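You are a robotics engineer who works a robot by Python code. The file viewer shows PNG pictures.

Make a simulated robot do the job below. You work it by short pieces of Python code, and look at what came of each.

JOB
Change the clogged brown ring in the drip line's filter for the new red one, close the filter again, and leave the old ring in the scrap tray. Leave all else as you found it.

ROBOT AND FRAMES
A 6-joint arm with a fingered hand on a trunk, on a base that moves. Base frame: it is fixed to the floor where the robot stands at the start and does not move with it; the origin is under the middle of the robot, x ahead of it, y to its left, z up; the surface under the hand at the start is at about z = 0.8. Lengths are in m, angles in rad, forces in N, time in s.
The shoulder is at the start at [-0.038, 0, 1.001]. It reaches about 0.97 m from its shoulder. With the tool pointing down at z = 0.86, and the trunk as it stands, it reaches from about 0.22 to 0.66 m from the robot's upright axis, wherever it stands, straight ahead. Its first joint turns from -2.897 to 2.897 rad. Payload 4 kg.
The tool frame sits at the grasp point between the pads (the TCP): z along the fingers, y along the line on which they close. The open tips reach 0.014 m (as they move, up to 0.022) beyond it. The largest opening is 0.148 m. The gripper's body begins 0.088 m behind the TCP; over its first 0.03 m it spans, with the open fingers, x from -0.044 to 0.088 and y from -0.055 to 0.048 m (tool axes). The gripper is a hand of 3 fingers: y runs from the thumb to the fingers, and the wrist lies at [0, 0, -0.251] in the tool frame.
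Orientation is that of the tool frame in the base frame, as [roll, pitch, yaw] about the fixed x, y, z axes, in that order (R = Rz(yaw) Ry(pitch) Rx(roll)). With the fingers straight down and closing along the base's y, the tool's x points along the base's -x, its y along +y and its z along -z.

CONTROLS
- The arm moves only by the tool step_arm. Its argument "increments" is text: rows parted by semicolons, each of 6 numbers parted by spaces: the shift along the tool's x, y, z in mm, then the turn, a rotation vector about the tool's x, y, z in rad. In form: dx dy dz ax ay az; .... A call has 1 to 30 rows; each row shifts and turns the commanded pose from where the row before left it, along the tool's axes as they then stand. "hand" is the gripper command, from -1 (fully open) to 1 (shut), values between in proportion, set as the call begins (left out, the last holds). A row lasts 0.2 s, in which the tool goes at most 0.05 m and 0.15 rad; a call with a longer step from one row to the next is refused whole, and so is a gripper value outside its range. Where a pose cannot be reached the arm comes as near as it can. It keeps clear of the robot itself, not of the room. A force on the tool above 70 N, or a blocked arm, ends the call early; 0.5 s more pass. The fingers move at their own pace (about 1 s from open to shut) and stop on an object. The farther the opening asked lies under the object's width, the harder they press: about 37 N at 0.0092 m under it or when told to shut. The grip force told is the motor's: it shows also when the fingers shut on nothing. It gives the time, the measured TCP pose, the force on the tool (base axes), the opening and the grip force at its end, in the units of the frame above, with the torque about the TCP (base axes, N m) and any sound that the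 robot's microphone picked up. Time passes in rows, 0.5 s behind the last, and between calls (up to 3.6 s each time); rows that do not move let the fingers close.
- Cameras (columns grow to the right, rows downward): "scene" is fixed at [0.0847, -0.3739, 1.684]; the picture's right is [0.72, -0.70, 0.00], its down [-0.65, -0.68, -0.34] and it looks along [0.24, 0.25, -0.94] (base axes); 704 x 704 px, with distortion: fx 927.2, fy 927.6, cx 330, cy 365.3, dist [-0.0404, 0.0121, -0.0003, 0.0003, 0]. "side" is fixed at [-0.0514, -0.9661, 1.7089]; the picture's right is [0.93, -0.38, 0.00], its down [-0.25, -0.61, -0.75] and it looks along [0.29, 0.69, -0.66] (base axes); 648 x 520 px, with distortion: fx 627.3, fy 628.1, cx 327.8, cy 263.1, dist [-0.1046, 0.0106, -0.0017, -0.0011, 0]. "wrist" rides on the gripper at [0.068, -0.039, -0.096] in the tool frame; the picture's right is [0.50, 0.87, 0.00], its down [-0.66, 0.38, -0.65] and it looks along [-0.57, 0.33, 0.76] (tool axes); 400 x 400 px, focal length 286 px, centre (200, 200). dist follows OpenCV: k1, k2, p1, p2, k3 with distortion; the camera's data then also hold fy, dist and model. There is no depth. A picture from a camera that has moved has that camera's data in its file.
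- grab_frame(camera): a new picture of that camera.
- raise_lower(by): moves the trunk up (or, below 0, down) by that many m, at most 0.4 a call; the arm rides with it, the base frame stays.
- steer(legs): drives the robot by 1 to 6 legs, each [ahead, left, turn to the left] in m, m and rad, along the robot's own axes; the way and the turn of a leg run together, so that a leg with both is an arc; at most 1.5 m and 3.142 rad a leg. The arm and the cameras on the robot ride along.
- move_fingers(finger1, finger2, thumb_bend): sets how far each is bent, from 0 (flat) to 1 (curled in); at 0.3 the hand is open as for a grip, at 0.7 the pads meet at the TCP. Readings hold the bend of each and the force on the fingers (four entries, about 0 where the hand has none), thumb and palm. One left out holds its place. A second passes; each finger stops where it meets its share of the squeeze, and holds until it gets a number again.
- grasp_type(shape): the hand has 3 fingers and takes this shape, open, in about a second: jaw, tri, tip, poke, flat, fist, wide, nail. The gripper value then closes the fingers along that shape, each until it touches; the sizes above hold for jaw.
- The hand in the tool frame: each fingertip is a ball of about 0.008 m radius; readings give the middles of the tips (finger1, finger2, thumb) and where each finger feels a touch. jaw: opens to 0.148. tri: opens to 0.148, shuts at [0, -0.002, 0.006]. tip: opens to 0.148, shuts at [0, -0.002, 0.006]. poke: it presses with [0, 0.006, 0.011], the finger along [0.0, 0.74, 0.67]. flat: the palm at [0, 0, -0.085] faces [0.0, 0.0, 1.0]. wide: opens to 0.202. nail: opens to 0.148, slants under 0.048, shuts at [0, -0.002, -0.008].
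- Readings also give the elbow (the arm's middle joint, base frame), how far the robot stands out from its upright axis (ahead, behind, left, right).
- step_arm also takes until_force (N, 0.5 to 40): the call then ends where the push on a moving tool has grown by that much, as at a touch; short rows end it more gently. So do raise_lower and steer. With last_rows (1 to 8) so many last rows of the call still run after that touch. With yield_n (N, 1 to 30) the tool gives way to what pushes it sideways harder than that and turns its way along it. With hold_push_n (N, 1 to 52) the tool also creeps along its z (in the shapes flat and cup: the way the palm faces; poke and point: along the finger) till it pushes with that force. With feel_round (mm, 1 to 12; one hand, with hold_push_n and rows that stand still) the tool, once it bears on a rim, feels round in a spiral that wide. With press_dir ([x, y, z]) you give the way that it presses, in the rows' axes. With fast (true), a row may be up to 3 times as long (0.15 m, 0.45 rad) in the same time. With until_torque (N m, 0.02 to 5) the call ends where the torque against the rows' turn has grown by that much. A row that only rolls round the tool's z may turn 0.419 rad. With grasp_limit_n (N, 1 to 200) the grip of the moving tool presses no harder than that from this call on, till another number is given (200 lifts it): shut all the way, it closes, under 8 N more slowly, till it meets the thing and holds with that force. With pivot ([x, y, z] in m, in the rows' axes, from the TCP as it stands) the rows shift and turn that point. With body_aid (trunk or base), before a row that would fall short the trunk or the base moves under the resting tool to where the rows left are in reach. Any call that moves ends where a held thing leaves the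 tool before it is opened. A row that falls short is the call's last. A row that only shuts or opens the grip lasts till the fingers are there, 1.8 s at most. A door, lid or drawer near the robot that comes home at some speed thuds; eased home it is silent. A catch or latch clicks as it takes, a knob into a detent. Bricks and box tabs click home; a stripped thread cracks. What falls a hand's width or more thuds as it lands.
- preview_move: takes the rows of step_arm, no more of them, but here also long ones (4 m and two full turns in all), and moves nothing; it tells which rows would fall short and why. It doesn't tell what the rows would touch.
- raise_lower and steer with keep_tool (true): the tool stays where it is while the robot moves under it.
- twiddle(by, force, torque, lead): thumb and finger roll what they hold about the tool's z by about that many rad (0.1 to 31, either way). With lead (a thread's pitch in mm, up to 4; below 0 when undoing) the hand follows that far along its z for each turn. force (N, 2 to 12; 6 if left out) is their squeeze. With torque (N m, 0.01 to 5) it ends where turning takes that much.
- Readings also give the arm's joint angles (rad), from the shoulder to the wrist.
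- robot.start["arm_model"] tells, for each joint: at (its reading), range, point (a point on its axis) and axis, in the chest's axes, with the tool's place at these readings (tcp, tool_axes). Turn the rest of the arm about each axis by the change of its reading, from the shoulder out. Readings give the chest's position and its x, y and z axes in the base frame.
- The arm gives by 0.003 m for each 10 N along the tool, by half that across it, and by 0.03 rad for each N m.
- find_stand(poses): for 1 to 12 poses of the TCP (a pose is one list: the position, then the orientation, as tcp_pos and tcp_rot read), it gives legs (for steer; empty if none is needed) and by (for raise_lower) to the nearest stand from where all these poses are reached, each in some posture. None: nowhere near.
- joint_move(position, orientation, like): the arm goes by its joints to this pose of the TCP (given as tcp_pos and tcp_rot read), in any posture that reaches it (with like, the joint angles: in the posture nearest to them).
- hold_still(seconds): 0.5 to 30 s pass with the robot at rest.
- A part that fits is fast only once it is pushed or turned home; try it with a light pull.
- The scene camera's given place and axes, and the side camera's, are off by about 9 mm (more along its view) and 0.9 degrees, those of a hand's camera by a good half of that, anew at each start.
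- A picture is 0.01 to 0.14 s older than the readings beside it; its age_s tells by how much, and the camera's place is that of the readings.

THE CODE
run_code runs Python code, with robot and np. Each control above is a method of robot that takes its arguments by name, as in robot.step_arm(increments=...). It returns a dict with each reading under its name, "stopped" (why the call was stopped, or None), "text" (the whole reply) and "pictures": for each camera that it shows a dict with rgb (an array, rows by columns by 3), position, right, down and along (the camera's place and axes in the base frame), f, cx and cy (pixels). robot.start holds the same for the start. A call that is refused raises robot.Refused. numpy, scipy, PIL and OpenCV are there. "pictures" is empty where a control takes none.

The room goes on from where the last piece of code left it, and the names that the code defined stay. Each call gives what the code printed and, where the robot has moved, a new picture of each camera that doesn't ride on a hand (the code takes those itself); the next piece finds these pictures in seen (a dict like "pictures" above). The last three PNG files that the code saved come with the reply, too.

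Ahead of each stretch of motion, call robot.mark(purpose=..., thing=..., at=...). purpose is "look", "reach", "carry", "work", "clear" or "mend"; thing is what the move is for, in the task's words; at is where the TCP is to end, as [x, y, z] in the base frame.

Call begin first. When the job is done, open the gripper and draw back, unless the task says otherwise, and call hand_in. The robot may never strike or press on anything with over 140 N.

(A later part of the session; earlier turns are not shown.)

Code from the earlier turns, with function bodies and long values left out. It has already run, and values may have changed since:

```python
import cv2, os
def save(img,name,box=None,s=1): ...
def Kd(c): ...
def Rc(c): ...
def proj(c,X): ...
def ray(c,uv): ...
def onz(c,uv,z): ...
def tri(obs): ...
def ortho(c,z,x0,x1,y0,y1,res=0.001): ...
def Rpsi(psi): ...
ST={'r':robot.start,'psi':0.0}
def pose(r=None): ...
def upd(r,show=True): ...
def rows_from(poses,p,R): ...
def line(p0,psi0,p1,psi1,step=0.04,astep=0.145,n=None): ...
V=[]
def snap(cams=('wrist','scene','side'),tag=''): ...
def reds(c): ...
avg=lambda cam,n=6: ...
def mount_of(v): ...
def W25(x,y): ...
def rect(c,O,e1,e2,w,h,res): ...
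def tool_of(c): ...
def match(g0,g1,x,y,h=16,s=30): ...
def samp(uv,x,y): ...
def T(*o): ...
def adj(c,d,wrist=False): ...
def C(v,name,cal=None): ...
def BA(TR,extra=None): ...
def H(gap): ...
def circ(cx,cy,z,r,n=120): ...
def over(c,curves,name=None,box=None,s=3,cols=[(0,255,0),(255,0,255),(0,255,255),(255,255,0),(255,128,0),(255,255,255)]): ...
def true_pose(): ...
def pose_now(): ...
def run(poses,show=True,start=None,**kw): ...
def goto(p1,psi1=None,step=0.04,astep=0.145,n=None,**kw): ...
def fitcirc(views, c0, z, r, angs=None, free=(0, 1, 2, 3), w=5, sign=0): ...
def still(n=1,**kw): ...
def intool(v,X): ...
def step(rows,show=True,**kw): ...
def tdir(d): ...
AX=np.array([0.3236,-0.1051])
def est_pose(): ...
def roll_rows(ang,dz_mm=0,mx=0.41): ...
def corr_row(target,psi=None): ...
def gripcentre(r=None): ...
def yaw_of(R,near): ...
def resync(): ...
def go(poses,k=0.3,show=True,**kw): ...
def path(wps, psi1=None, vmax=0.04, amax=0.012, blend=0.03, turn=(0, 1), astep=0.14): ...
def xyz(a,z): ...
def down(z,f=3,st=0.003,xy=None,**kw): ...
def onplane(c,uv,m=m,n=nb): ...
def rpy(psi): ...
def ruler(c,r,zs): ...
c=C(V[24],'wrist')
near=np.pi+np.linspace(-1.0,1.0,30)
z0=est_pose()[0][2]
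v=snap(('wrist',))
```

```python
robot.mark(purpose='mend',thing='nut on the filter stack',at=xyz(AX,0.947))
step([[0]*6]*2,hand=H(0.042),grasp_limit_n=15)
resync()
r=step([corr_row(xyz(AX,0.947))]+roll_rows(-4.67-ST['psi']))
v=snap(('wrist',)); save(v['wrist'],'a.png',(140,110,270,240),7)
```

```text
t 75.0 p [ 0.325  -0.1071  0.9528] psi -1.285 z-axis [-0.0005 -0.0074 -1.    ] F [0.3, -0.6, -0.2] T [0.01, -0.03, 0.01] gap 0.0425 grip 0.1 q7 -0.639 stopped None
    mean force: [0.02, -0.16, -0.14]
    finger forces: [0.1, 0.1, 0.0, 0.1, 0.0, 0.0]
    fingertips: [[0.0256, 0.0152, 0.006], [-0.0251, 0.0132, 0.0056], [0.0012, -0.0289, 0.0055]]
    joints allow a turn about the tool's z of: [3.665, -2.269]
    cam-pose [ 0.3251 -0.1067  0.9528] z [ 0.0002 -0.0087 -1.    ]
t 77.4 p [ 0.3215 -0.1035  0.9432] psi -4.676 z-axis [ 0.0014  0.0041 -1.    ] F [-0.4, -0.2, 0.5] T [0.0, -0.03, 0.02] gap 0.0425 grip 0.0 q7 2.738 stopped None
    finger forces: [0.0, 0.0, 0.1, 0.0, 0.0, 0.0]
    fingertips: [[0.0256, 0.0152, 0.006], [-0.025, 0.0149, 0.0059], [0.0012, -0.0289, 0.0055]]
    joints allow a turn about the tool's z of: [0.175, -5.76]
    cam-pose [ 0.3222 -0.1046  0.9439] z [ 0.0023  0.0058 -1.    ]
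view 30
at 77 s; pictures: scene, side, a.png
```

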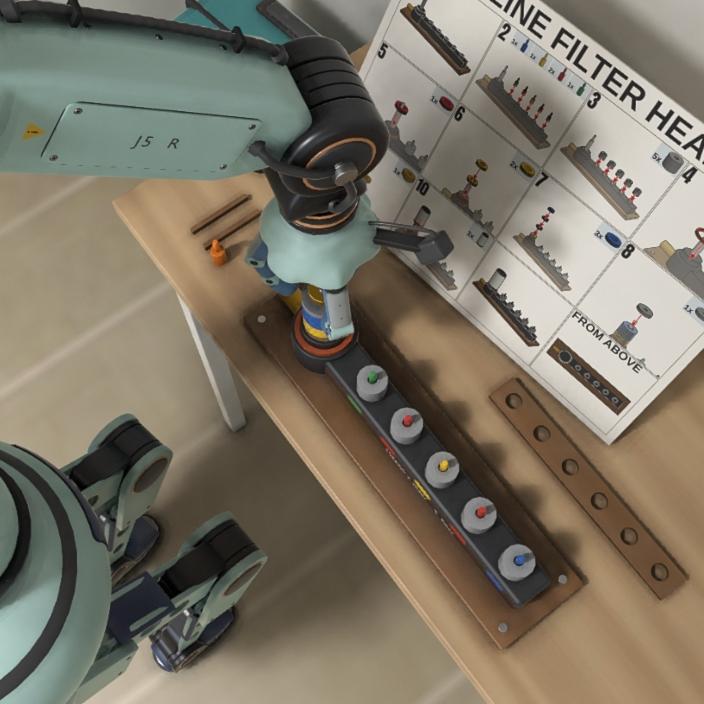

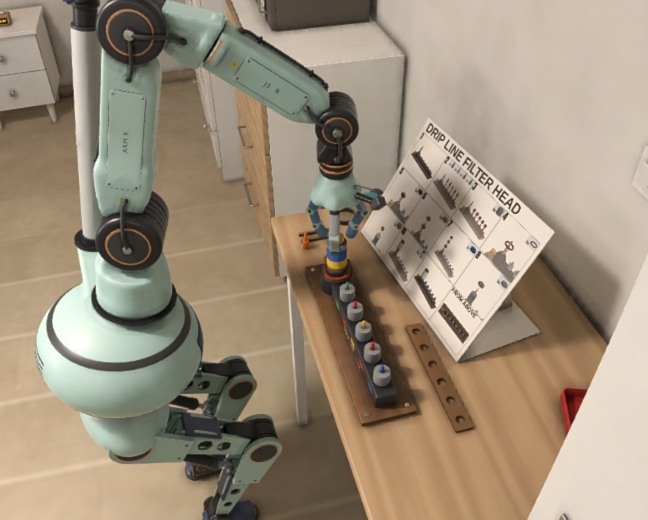

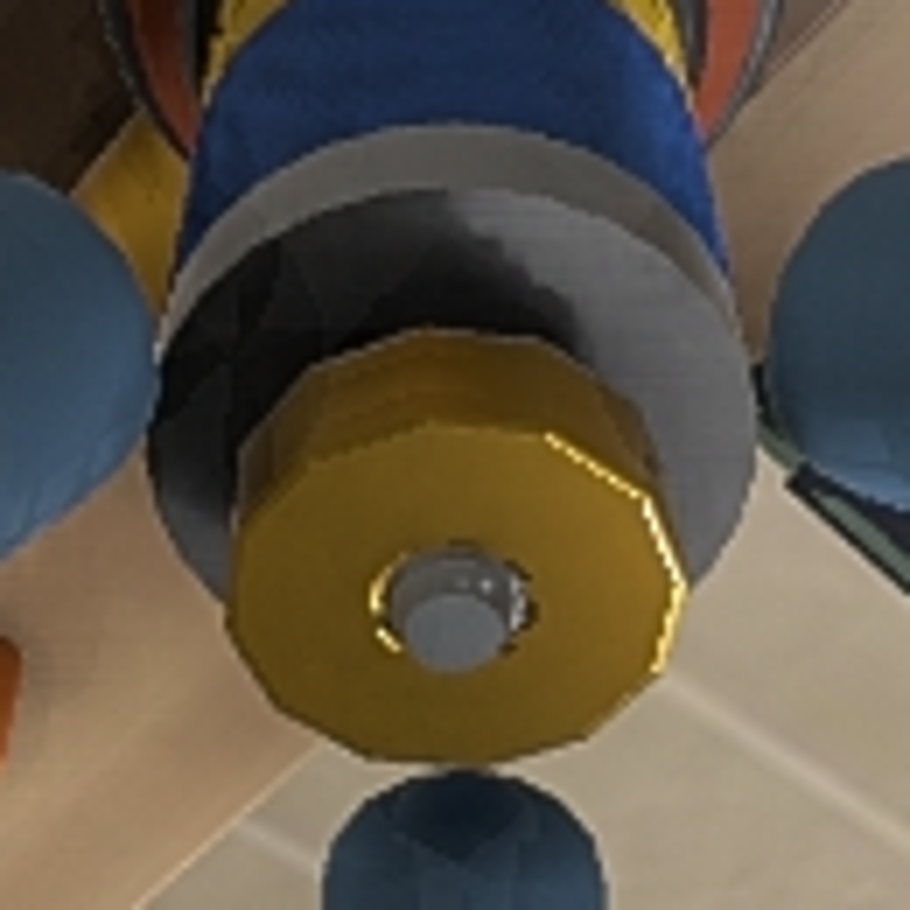

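```python
robot.mark(purpose='work',thing='nut on the filter stack',at=xyz(AX,0.949))
step([corr_row(xyz(AX,0.9465))],show=False)
still(1,hand=1,grasp_limit_n=15); print(gripcentre())
v=snap(('wrist',)); a=over(v['wrist'],[],box=(150,130,260,240),s=6)
r=step([[0,0,-0.06,0,0,-0.26]]*3,until_torque=0.8)
v=snap(('wrist',)); b=over(v['wrist'],[],box=(150,130,260,240),s=6); save(np.hstack([a,b]),'a.png')
```

```text
t 79.1 p [ 0.3228 -0.1062  0.9459] psi -4.675 z-axis [-0.0036 -0.0011 -1.    ] F [-0.4, -1.2, 0.2] T [0.02, 0.04, 0.01] gap 0.0214 grip 11.0 q7 2.747 stopped None
    mean force: [-0.21, -0.38, 0.24]
    finger forces: [8.8, 8.9, 0.0, 0.1, 8.5, 0.0]
    fingertips: [[0.0157, 0.0084, 0.0063], [-0.0156, 0.009, 0.0059], [0.0002, -0.0192, 0.006]]
    touch: [[0.0108, 0.0067, 0.006], [-0.0123, 0.0078, 0.0057], [-0.0014, -0.0137, 0.0056]]
    joints allow a turn about the tool's z of: [0.175, -5.76]
    true [ 0.3242 -0.1052  0.9477] z [-0.0019 -0.0032 -1.    ]
(array([-0.0001, -0.0009]), np.float64(0.018335266666666666))
view 31
t 80.2 p [ 0.3237 -0.105   0.947 ] psi -3.892 z-axis [ 0.0033 -0.0009 -1.    ] F [-0.1, -0.6, 0.1] T [0.03, 0.0, 0.0] gap 0.0218 grip 10.7 q7 1.958 stopped None
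    finger forces: [9.8, 10.5, 0.0, 0.0, 9.0, 0.0]
    fingertips: [[0.0157, 0.0084, 0.0063], [-0.0167, 0.0092, 0.0057], [-0.0007, -0.0175, 0.0047]]
    touch: [[0.0112, 0.0089, 0.0059], [-0.0131, 0.0077, 0.0058], [-0.0027, -0.013, 0.0048]]
    joints allow a turn about the tool's z of: [1.047, -4.887]
    cam-pose [ 0.3252 -0.1066  0.9475] z [ 0.0044 -0.0023 -1.    ]
view 32
at 80 s; pictures: scene, side, a.png
```

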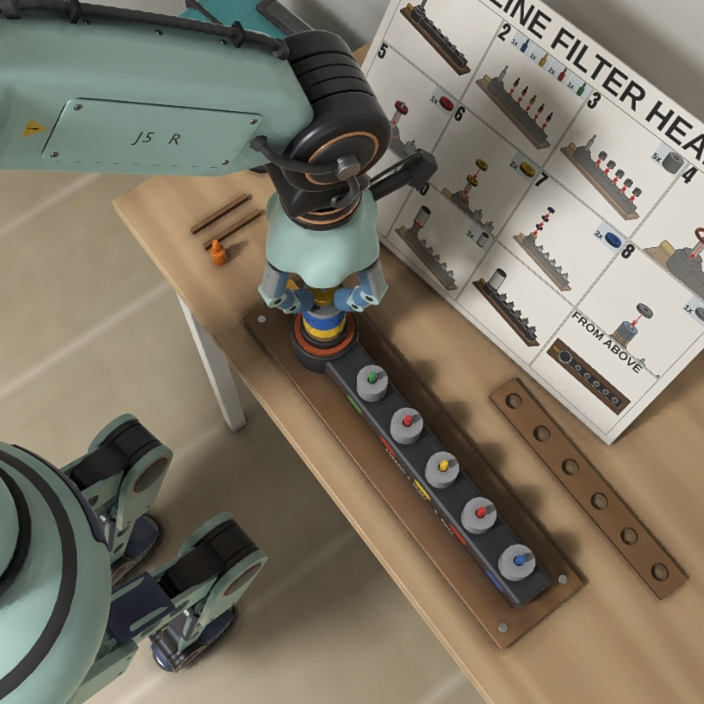

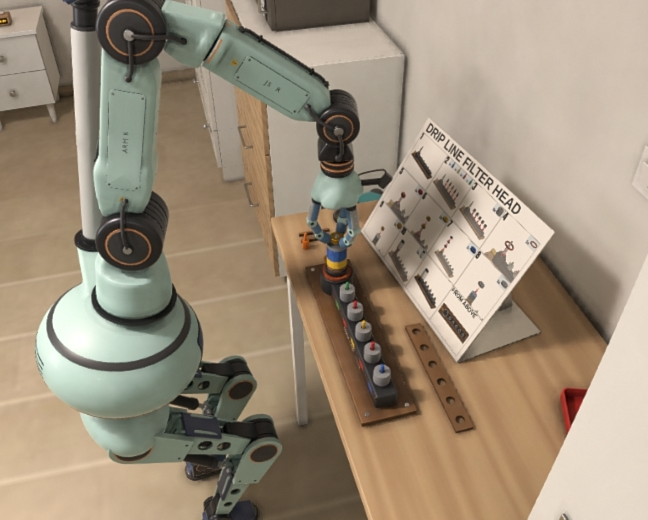

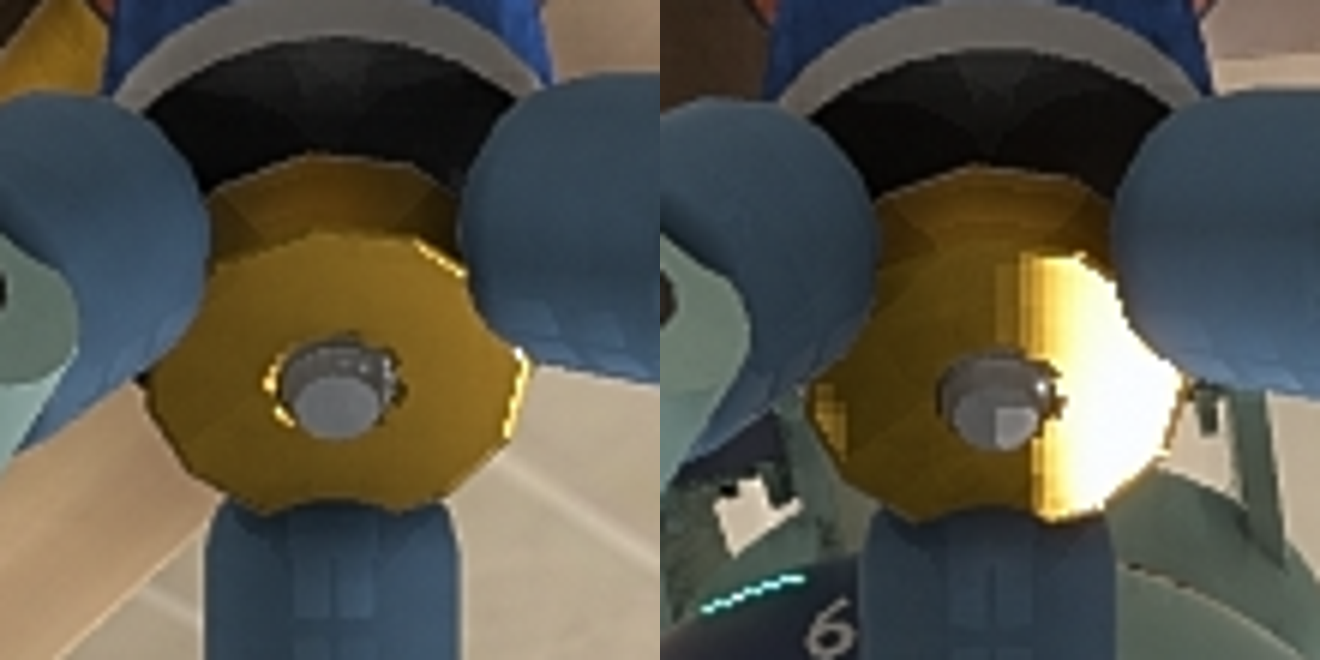

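```python
z0=est_pose()[0][2]
r=step(roll_rows(0.88-ST['psi'],mx=0.4),hold_push_n=1.5,press_dir=[0,0,-1])
print('rise',est_pose()[0][2]-z0)
v=snap(('wrist',)); b=over(v['wrist'],[],'a.png',box=(140,110,270,240),s=7)
```

```text
t 83.1 p [ 0.3233 -0.1065  0.9481] psi 0.888 z-axis [-0.0006  0.0018 -1.    ] F [-1.4, -2.7, -1.1] T [-0.05, 0.02, -0.01] gap 0.022 grip 15.4 q7 -2.819 stopped None
    finger forces: [14.7, 14.1, 0.1, 0.0, 12.6, 0.0]
    fingertips: [[0.0162, 0.0085, 0.0059], [-0.0159, 0.0091, 0.0055], [-0.0007, -0.0175, 0.0047]]
    touch: [[0.0114, 0.0067, 0.0063], [-0.012, 0.0065, 0.0042], [-0.0008, -0.0127, 0.0049]]
    joints allow a turn about the tool's z of: [5.76, -0.175]
    cam-pose [ 0.3231 -0.1052  0.9491] z [-0.0016  0.0011 -1.    ]
rise 0.0013187041973480307
view 33
at 83 s; pictures: scene, side, a.png
```

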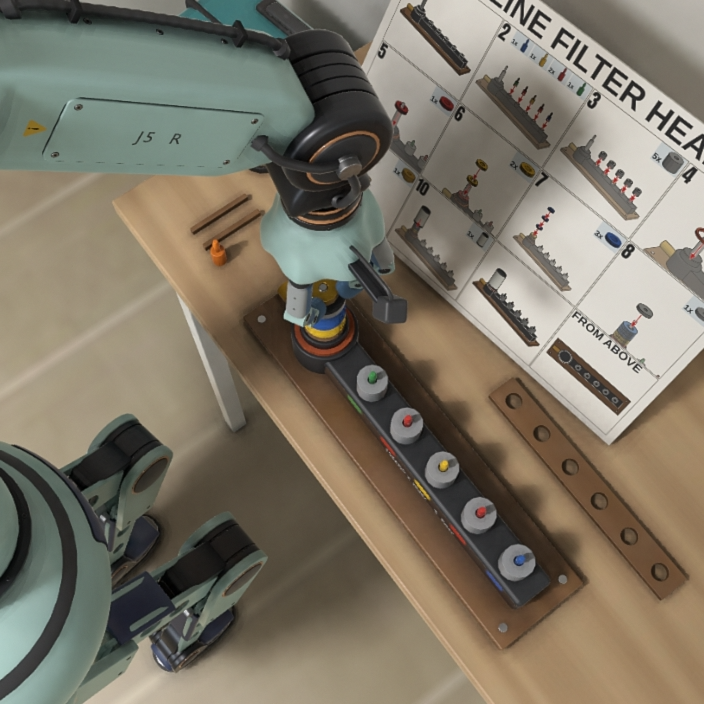

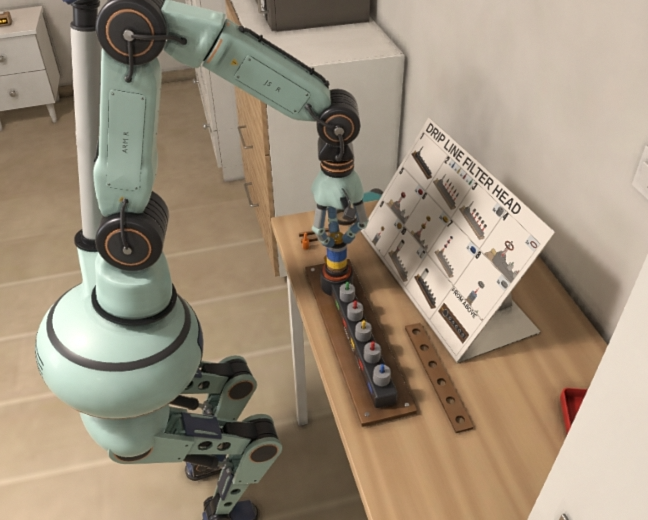

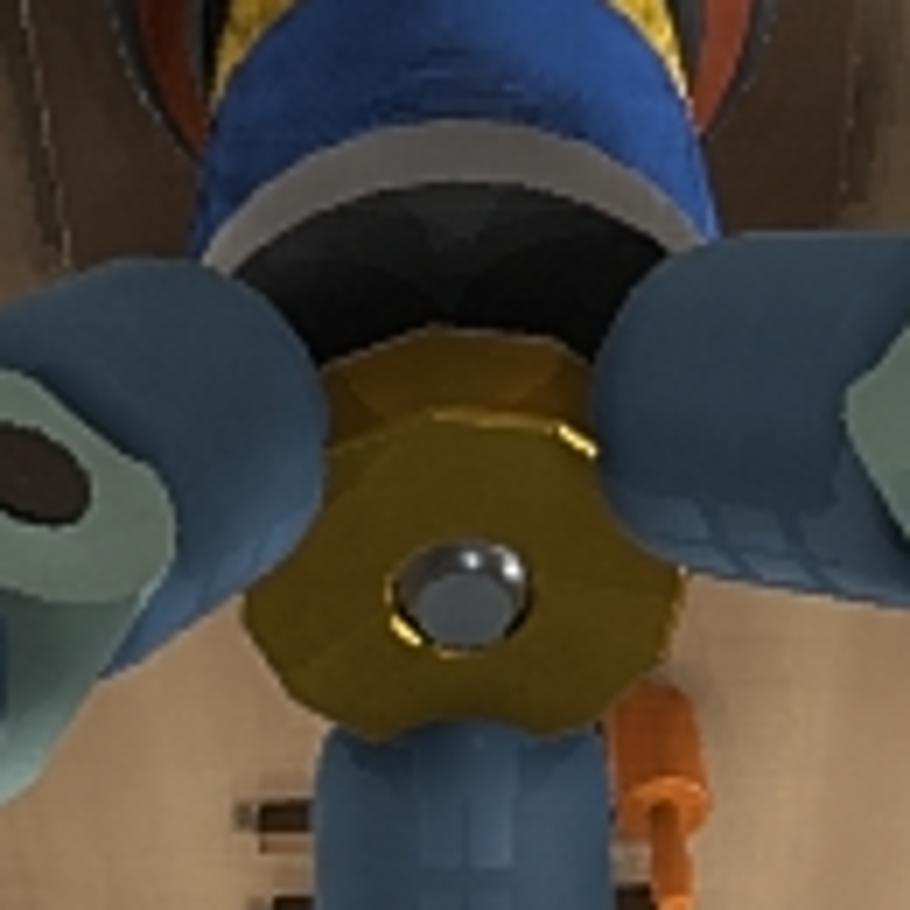

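```python
NUTTURN=5.55+0.26
def nut_stroke():
    z=est_pose()[0][2]
    robot.mark(purpose='reach',thing='nut on the filter stack',at=xyz(AX,z))
    step([[0]*6]+roll_rows(-4.67-ST['psi']),hand=H(0.042),show=False)
    print('after wind',est_pose()[0],'from z',z)
    robot.mark(purpose='work',thing='nut on the filter stack',at=xyz(AX,z+0.0015))
    step([[0]*6],hand=1,grasp_limit_n=15,show=False); z0=est_pose()[0][2]; print(gripcentre(),ST['r']['touch'] if 'touch' in ST['r'] else None)
    v=snap(('wrist',)); a=over(v['wrist'],[],box=(140,110,270,240),s=5)
    r=step(roll_rows(5.55,mx=0.4),hold_push_n=1.5,press_dir=[0,0,-1])
    v=snap(('wrist',)); b=over(v['wrist'],[],box=(140,110,270,240),s=5)
    return est_pose()[0][2]-z0,np.hstack([a,b])
dz,im=nut_stroke(); print('rise',dz); save(im,'a.png'); NUTTURN+=5.55
```

```text
after wind [ 0.324  -0.1053  0.9507] from z 0.9485820324474752
(array([-0.0002,  0.0009]), np.float64(0.018598)) [[0.0128, 0.0078, 0.0061], [-0.012, 0.0074, 0.0056], [-0.0013, -0.0118, 0.0048]]
view 34
t 92.2 p [ 0.3243 -0.1061  0.9518] psi 0.875 z-axis [-0.004  -0.0058 -1.    ] F [-1.8, -1.9, -1.4] T [-0.05, 0.03, -0.02] gap 0.022 grip 14.5 q7 -2.794 stopped None
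    finger forces: [14.9, 14.3, 0.0, 0.0, 11.1, 0.0]
    fingertips: [[0.0155, 0.0083, 0.0063], [-0.0161, 0.0102, 0.0056], [0.0, -0.0169, 0.0051]]
    touch: [[0.0117, 0.0069, 0.0064], [-0.0121, 0.007, 0.0061], [-0.0004, -0.0118, 0.0065]]
    joints allow a turn about the tool's z of: [5.76, -0.175]
    cam-pose [ 0.323  -0.1046  0.953 ] z [-0.0025 -0.0064 -1.    ]
view 35
rise 0.0019594008524123074
at 92 s; pictures: scene, side, a.png
```

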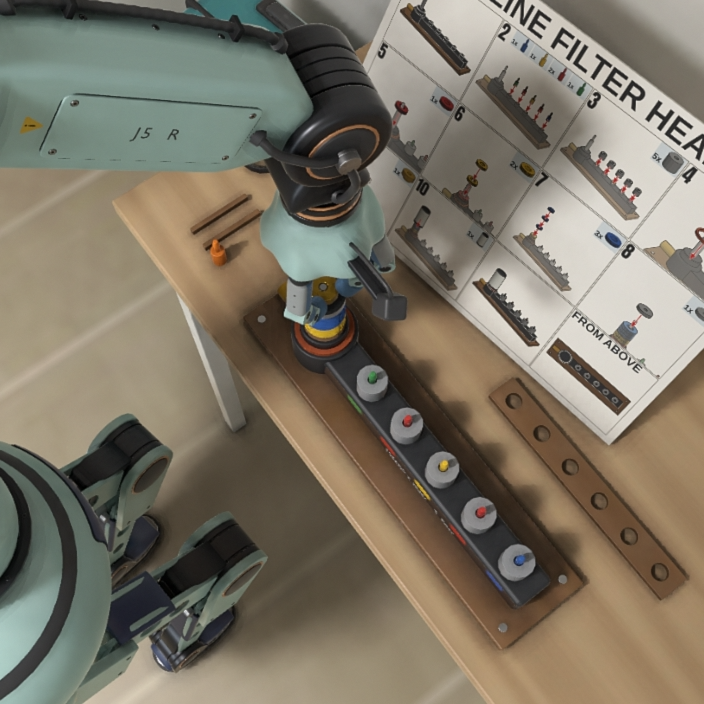

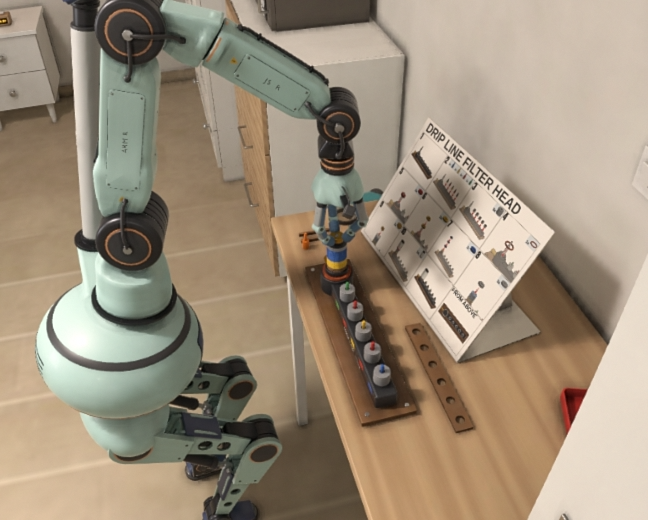

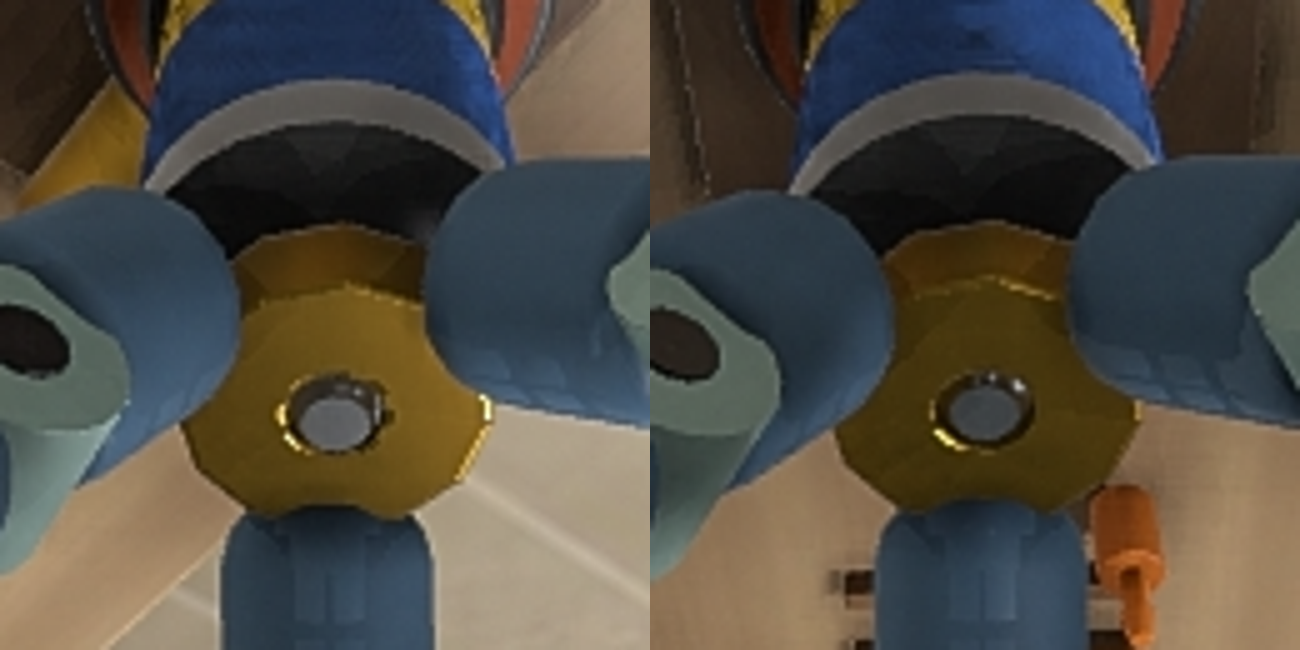

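```python
def nut_stroke(zt):
    z=est_pose()[0][2]
    robot.mark(purpose='reach',thing='nut on the filter stack',at=xyz(AX,zt))
    step([[0]*6]+roll_rows(-4.67-ST['psi'],dz_mm=(zt-z)*1000-0.8),hand=H(0.042),show=False)
    print('after wind',est_pose()[0],'from z',z)
    robot.mark(purpose='work',thing='nut on the filter stack',at=xyz(AX,zt+0.0015))
    step([[0]*6],hand=1,grasp_limit_n=15,show=False); z0=est_pose()[0][2]; print(gripcentre(),ST['r'].get('touch'))
    v=snap(('wrist',)); a=over(v['wrist'],[],box=(140,110,270,240),s=5)
    r=step(roll_rows(5.55,mx=0.4),hold_push_n=1.5,press_dir=[0,0,-1])
    v=snap(('wrist',)); b=over(v['wrist'],[],box=(140,110,270,240),s=5)
    return est_pose()[0][2]-z0,np.hstack([a,b])
dz,im=nut_stroke(0.9497); print('rise',dz); save(im,'a.png'); NUTTURN+=5.55
```

```text
after wind [ 0.3245 -0.1049  0.9503] from z 0.9523880862120631
(array([-0.0001,  0.0017]), np.float64(0.018717933333333332)) [[0.0125, 0.0087, 0.0061], [-0.0113, 0.0076, 0.0059], [-0.0008, -0.0116, 0.0062]]
view 36
t 100.8 p [ 0.3246 -0.1084  0.9515] psi 0.882 z-axis [-0.003  -0.0027 -1.    ] F [-1.7, -2.9, -0.5] T [0.0, 0.02, -0.03] gap 0.0224 grip 15.3 q7 -2.808 stopped None
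    finger forces: [13.7, 13.6, 0.1, 0.1, 12.6, 0.0]
    fingertips: [[0.0162, 0.0084, 0.0051], [-0.0169, 0.0091, 0.0051], [-0.0001, -0.0165, 0.0055]]
    touch: [[0.0106, 0.0067, 0.0056], [-0.0117, 0.0075, 0.0047], [-0.0009, -0.0118, 0.0057]]
    joints allow a turn about the tool's z of: [5.76, -0.175]
    cam-pose [ 0.3223 -0.1062  0.9505] z [-0.0026 -0.0032 -1.    ]
view 37
rise 0.0014419413967521333
at 101 s; pictures: scene, side, a.png
```

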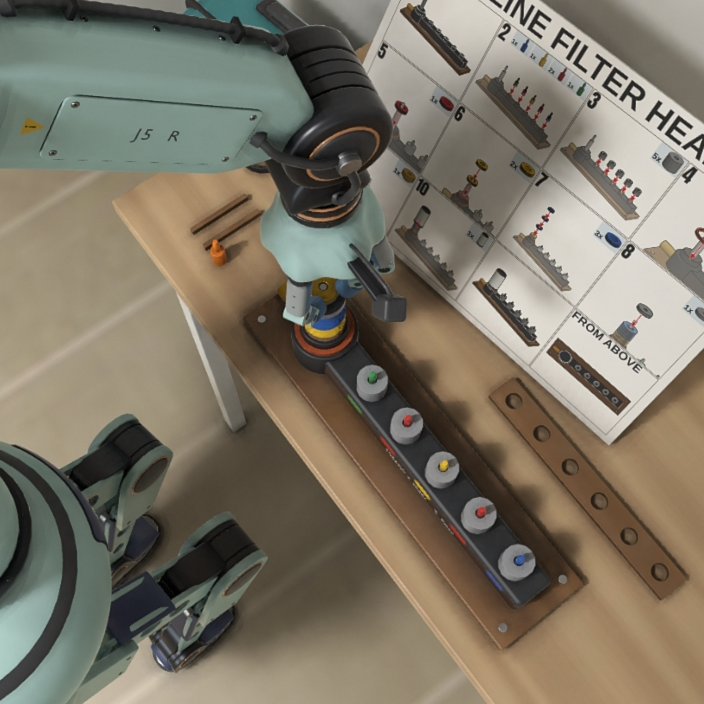

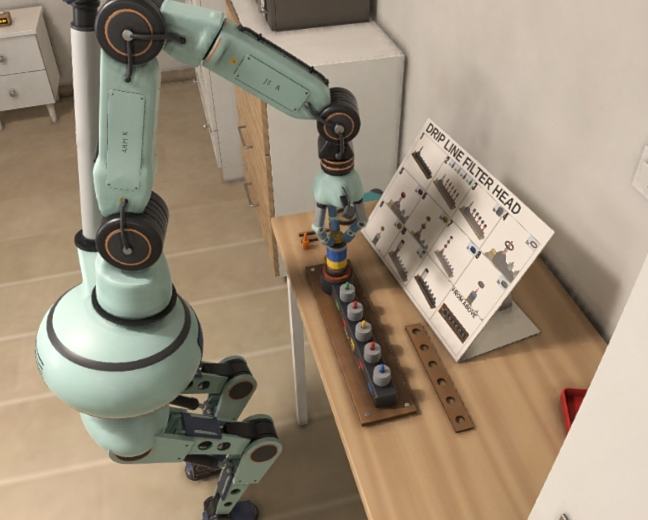

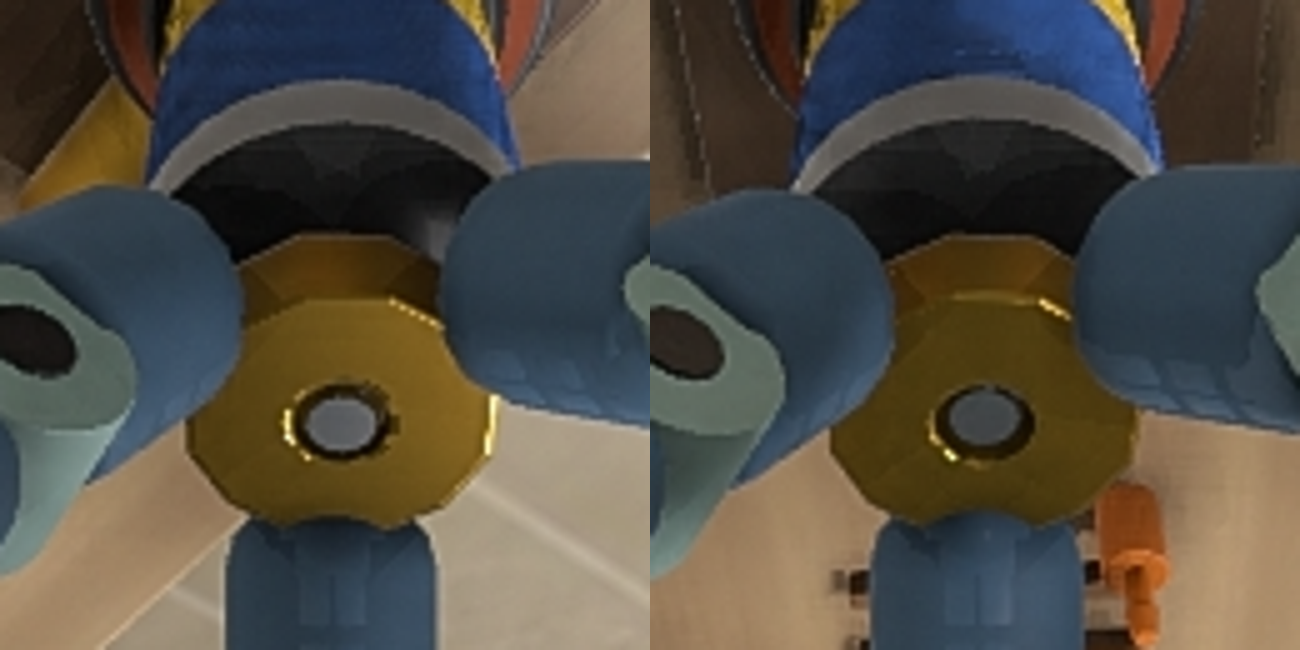

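```python
def nut_stroke(zt,shift=(0,0)):
    z=est_pose()[0][2]; d=tdir([shift[0],shift[1],0])
    robot.mark(purpose='reach',thing='nut on the filter stack',at=xyz(AX,zt))
    step([[d[0],d[1],0,0,0,0]]+roll_rows(-4.67-ST['psi'],dz_mm=(zt-z)*1000-1.2),hand=H(0.042),show=False)
    print('after wind',est_pose()[0],'from z',z)
    robot.mark(purpose='work',thing='nut on the filter stack',at=xyz(AX,zt+0.0015))
    step([[0]*6],hand=1,grasp_limit_n=15,show=False); z0=est_pose()[0][2]; print(gripcentre(),ST['r'].get('touch'))
    v=snap(('wrist',)); a=over(v['wrist'],[],box=(140,110,270,240),s=5)
    r=step(roll_rows(5.55,mx=0.4),hold_push_n=1.5,press_dir=[0,0,-1])
    v=snap(('wrist',)); b=over(v['wrist'],[],box=(140,110,270,240),s=5)
    return est_pose()[0][2]-z0,np.hstack([a,b])
dz,im=nut_stroke(0.951,(-0.8,-0.4)); print('rise',dz); save(im,'a.png'); NUTTURN+=5.55
```

```text
after wind [ 0.3224 -0.1054  0.9512] from z 0.9510110625685093
(array([ 0.0003, -0.0007]), np.float64(0.0190516)) [[0.0115, 0.0064, 0.0048], [-0.0115, 0.0059, 0.0051], [-0.0005, -0.0141, 0.005]]
view 38
t 109.7 p [ 0.3236 -0.106   0.9531] psi 0.875 z-axis [-0.0019  0.0003 -1.    ] F [-1.1, 0.4, -1.1] T [0.02, 0.0, -0.04] gap 0.022 grip 11.1 q7 -2.805 stopped None
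    finger forces: [13.3, 13.5, 0.1, 0.0, 12.9, 0.0]
    fingertips: [[0.016, 0.0092, 0.0061], [-0.0164, 0.0102, 0.0058], [0.0003, -0.0184, 0.006]]
    touch: [[0.011, 0.0076, 0.0061], [-0.0129, 0.0073, 0.0072], [-0.0011, -0.0132, 0.0066]]
    joints allow a turn about the tool's z of: [5.76, -0.175]
    cam-pose [ 0.324  -0.1046  0.9542] z [-0.0016 -0.0001 -1.    ]
view 39
rise 0.002712445156685006
at 110 s; pictures: scene, side, a.png
```

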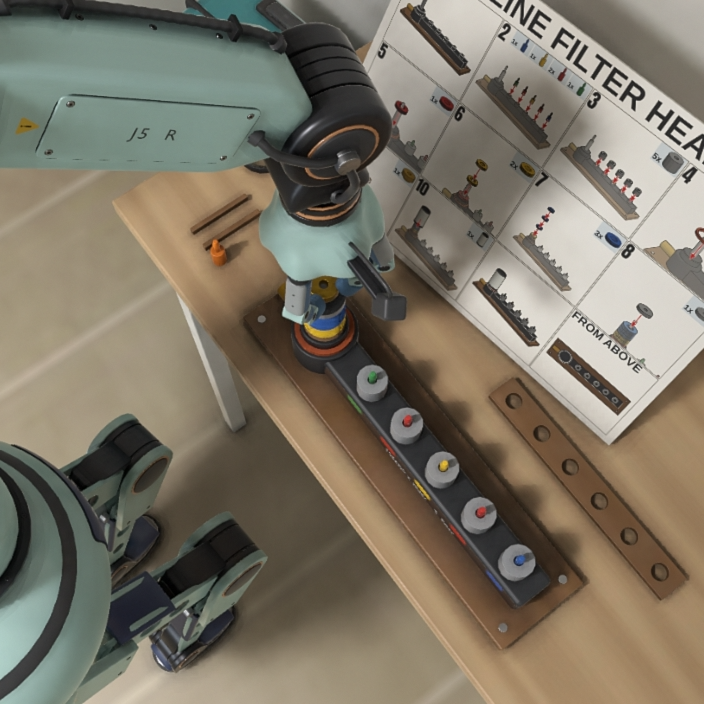

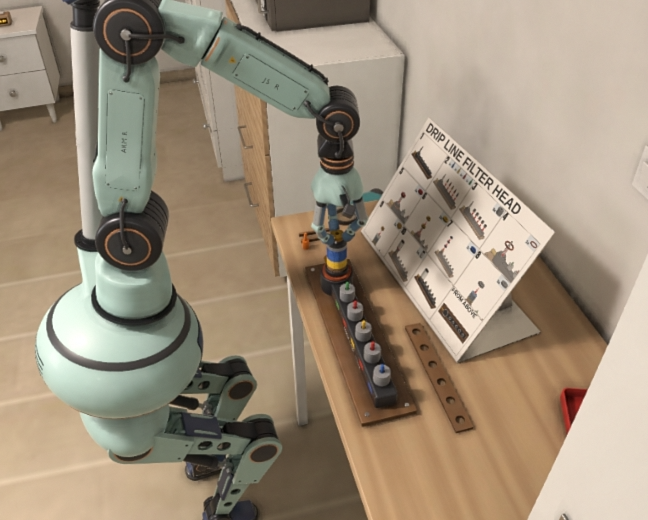

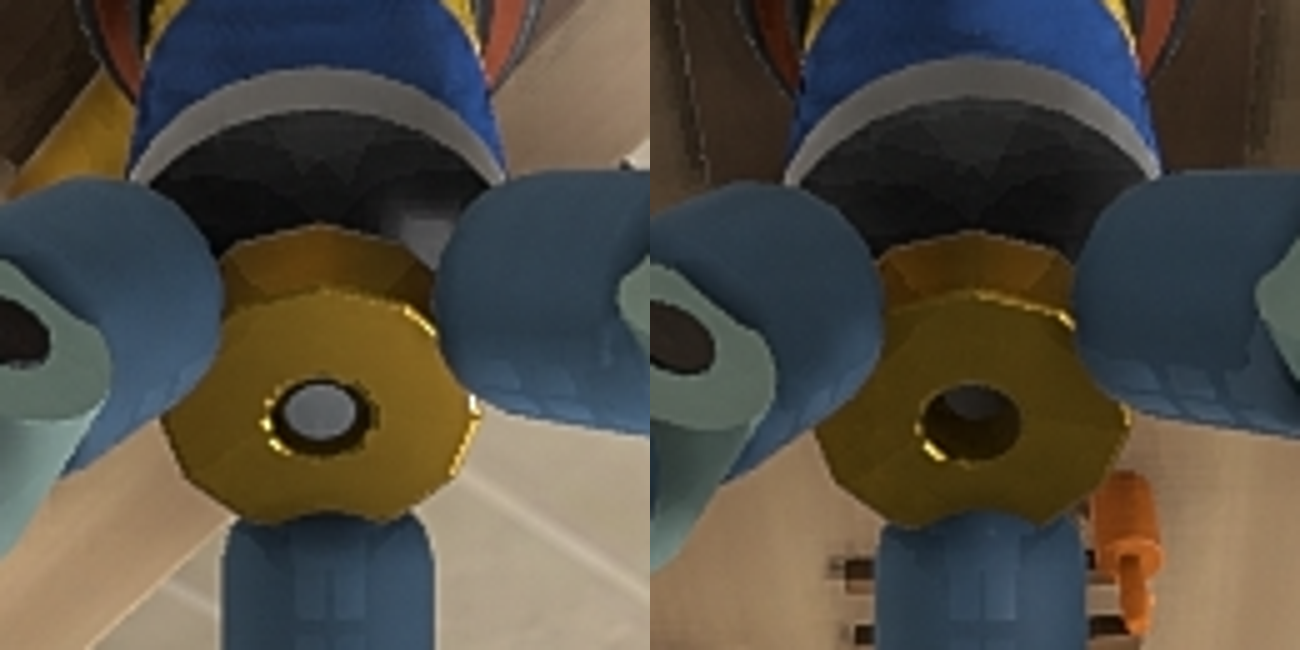

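```python
ZN_FREE=est_pose()[0][2]
r=step([[0,0,-3,0,0,0]]*6,until_force=3.5)
v=snap(); over(v['wrist'],[],'a.png',box=(140,90,270,240),s=6)
```

```text
t 111.2 p [ 0.3239 -0.1059  0.9712] psi 0.872 z-axis [ 0.0012 -0.001  -1.    ] F [-0.4, -0.5, 0.2] T [-0.01, 0.0, 0.02] gap 0.0233 grip 9.9 q7 -2.801 stopped None
    finger forces: [9.3, 10.3, 0.0, 0.1, 9.8, 0.1]
    fingertips: [[0.0155, 0.0088, 0.0043], [-0.0167, 0.0092, 0.0045], [-0.0001, -0.0187, 0.0058]]
    touch: [[0.0108, 0.0067, 0.0044], [-0.0129, 0.0061, 0.0053], [-0.001, -0.0131, 0.005]]
    joints allow a turn about the tool's z of: [5.76, -0.175]
    cam-pose [ 0.3232 -0.1051  0.973 ] z [-0.0016 -0.0011 -1.    ]
view 40
at 111 s; pictures: scene, side, a.png
```

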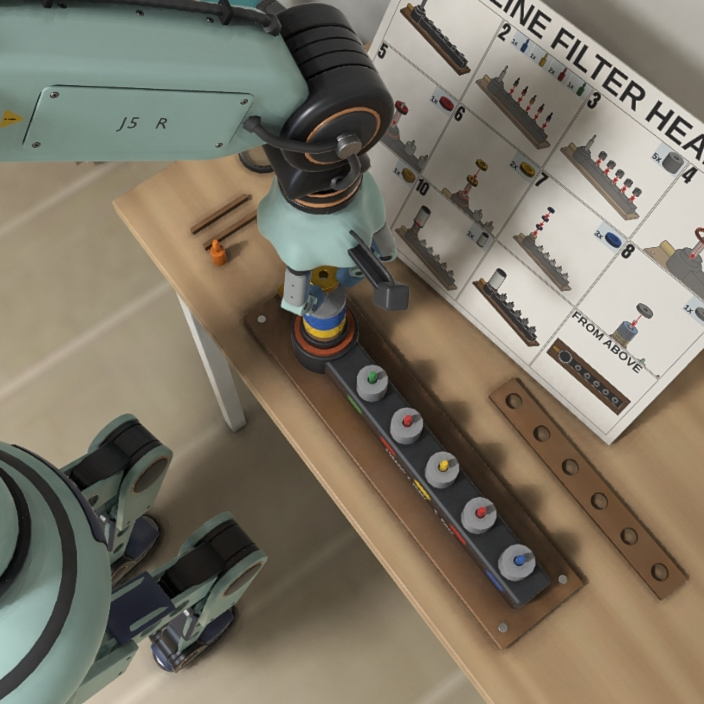

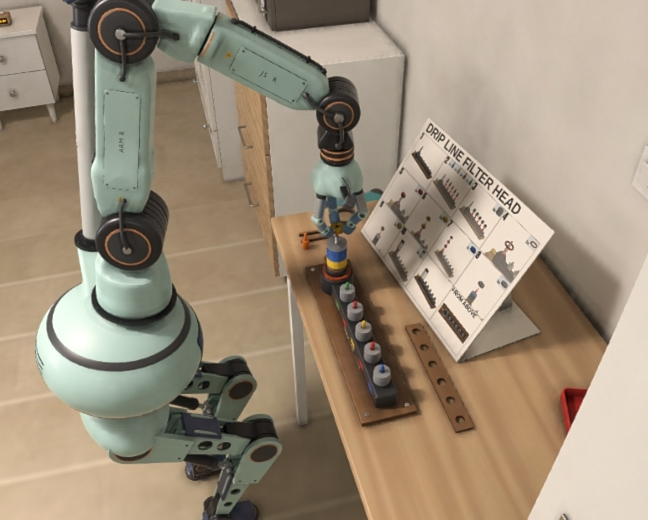

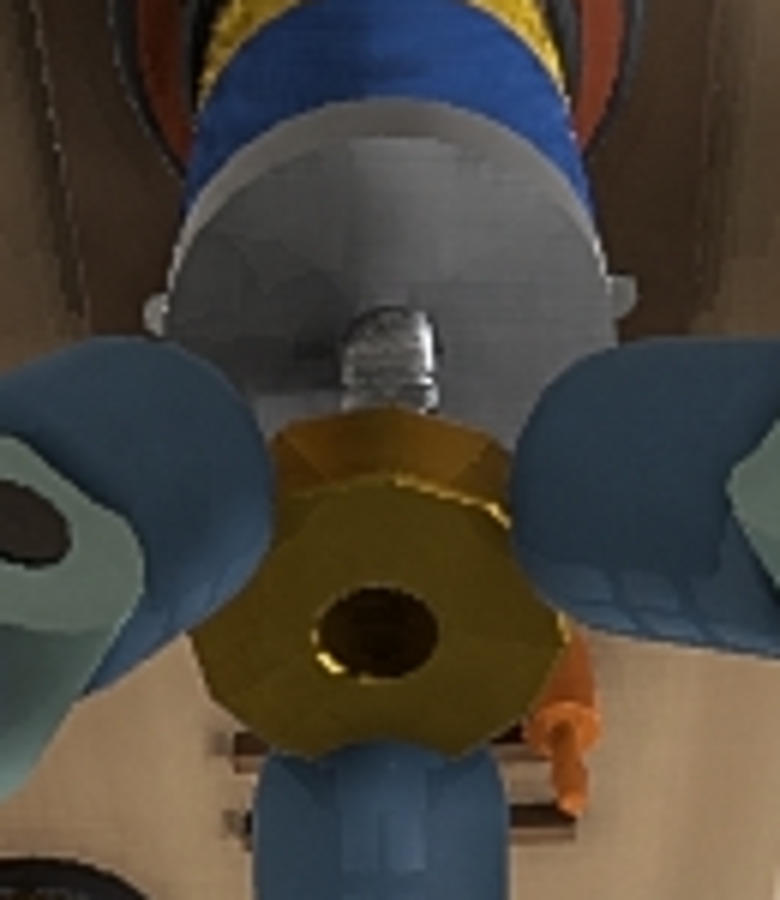

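```python
a=dict(V[40]['side']); a['rgb']=avg('side',10); over(a,[],'a.png',box=(310,200,365,270),s=14)
im=ortho(C(V[23],'scene'),0.801,0.22,0.56,-0.32,0.22,res=0.0005).copy()
for x in np.arange(0.25,0.56,0.05):
    r_=int((0.56-x)/0.0005); cv2.line(im,(0,r_),(im.shape[1],r_),(255,255,255),1); cv2.putText(im,'%.2f'%x,(2,r_-2),0,0.5,(0,0,0),1)
for y in np.arange(-0.3,0.22,0.05):
    c_=int((0.22-y)/0.0005); cv2.line(im,(c_,0),(c_,im.shape[0]),(255,255,255),1); cv2.putText(im,'%.2f'%y,(c_+2,14),0,0.5,(0,0,0),1)
save(im,'b.png')
```

```text
at 111 s; pictures: a.png, b.png
```

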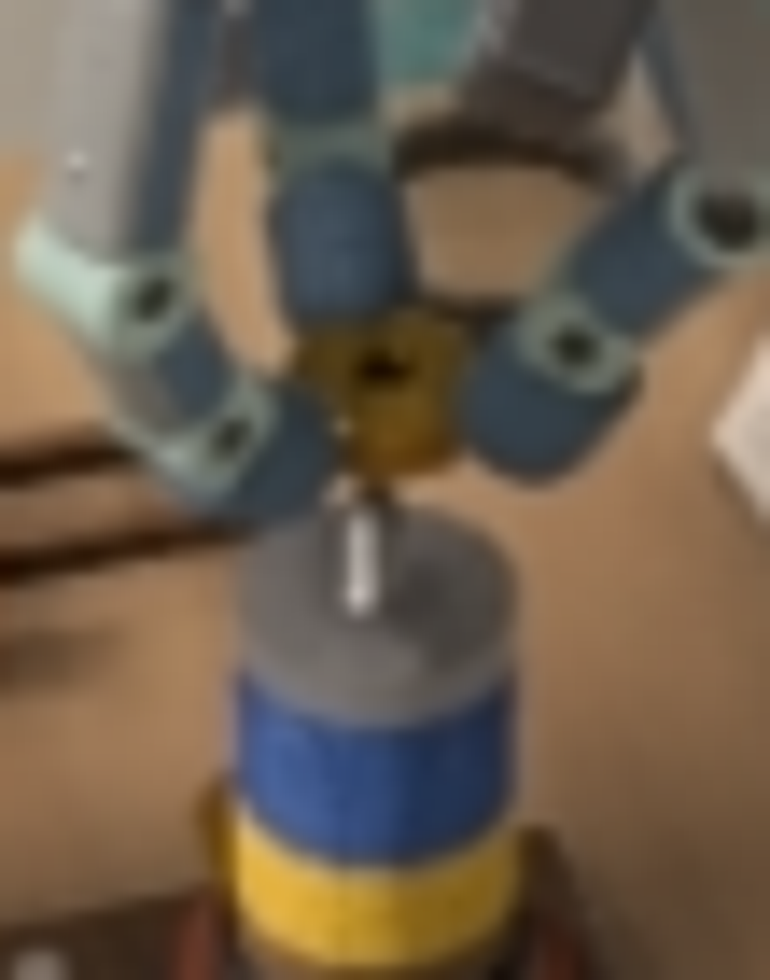

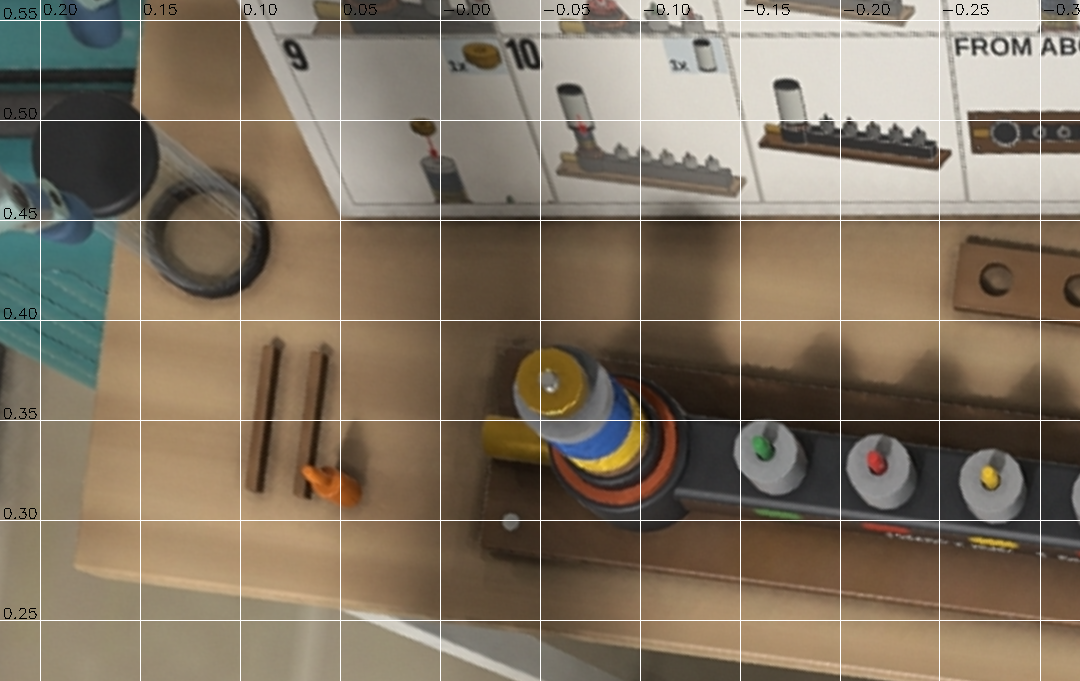

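```python
resync(); NUT=np.array([0.417,-0.19])
robot.mark(purpose='carry',thing='nut',at=xyz(NUT,0.815))
ps=path([xyz(AX,0.985),xyz(NUT,0.975),xyz(NUT,0.826)],psi1=0.52,blend=[0.012,0.04]); go(ps)
v=snap(('wrist',)); save(v['wrist'],'a.png',None,2)
r=down(0.808,2,st=0.002)
v=snap(('wrist',)); save(v['wrist'],'b.png',(100,80,310,290),4)
```

```text
t 113.7 p [ 0.4168 -0.1919  0.8262] psi 0.523 z-axis [-0.004 -0.003 -1.   ] F [-0.6, -0.6, -0.4] T [0.0, 0.03, 0.02] gap 0.0233 grip 10.6 q7 -2.578 stopped None
    finger forces: [8.5, 10.2, 0.0, 0.0, 8.9, 0.1]
    fingertips: [[0.0155, 0.0088, 0.0043], [-0.0167, 0.0092, 0.0045], [0.0002, -0.0189, 0.0048]]
    touch: [[0.0104, 0.0068, 0.005], [-0.0129, 0.0059, 0.005], [-0.0013, -0.0128, 0.0051]]
    joints allow a turn about the tool's z of: [5.585, -0.349]
    est [ 0.4172 -0.1914  0.8263] z [-0.0035 -0.0032 -1.    ] aim [ 0.417 -0.19   0.826]
view 41
t 115.5 p [ 0.4161 -0.1904  0.8187] psi 0.522 z-axis [ 0.0013  0.0037 -1.    ] F [0.7, 0.1, 1.6] T [0.02, 0.0, 0.0] gap 0.0236 grip 12.5 q7 -2.592 stopped stopped in row 7: the force on the tool changed by as much as was asked; the commanded pose now lies on the row's line, as far along as the tool got
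    finger forces: [10.0, 12.3, 0.0, 0.0, 11.1, 0.0]
    fingertips: [[0.0151, 0.0076, 0.0053], [-0.0173, 0.01, 0.0059], [0.0004, -0.0179, 0.0053]]
    touch: [[0.0089, 0.007, 0.0044], [-0.0129, 0.0071, 0.0056], [-0.0008, -0.0122, 0.0051]]
    joints allow a turn about the tool's z of: [5.585, -0.349]
    stopped in row 7: the force on the tool changed by as much as was asked; the commanded pose now lies on the row's line, as far along as the tool got
    est [ 0.4159 -0.1901  0.8183] z [ 0.002  0.004 -1.   ] aim [ 0.4171 -0.1904  0.808 ]
view 42
at 115 s; pictures: scene, side, a.png, b.png
```

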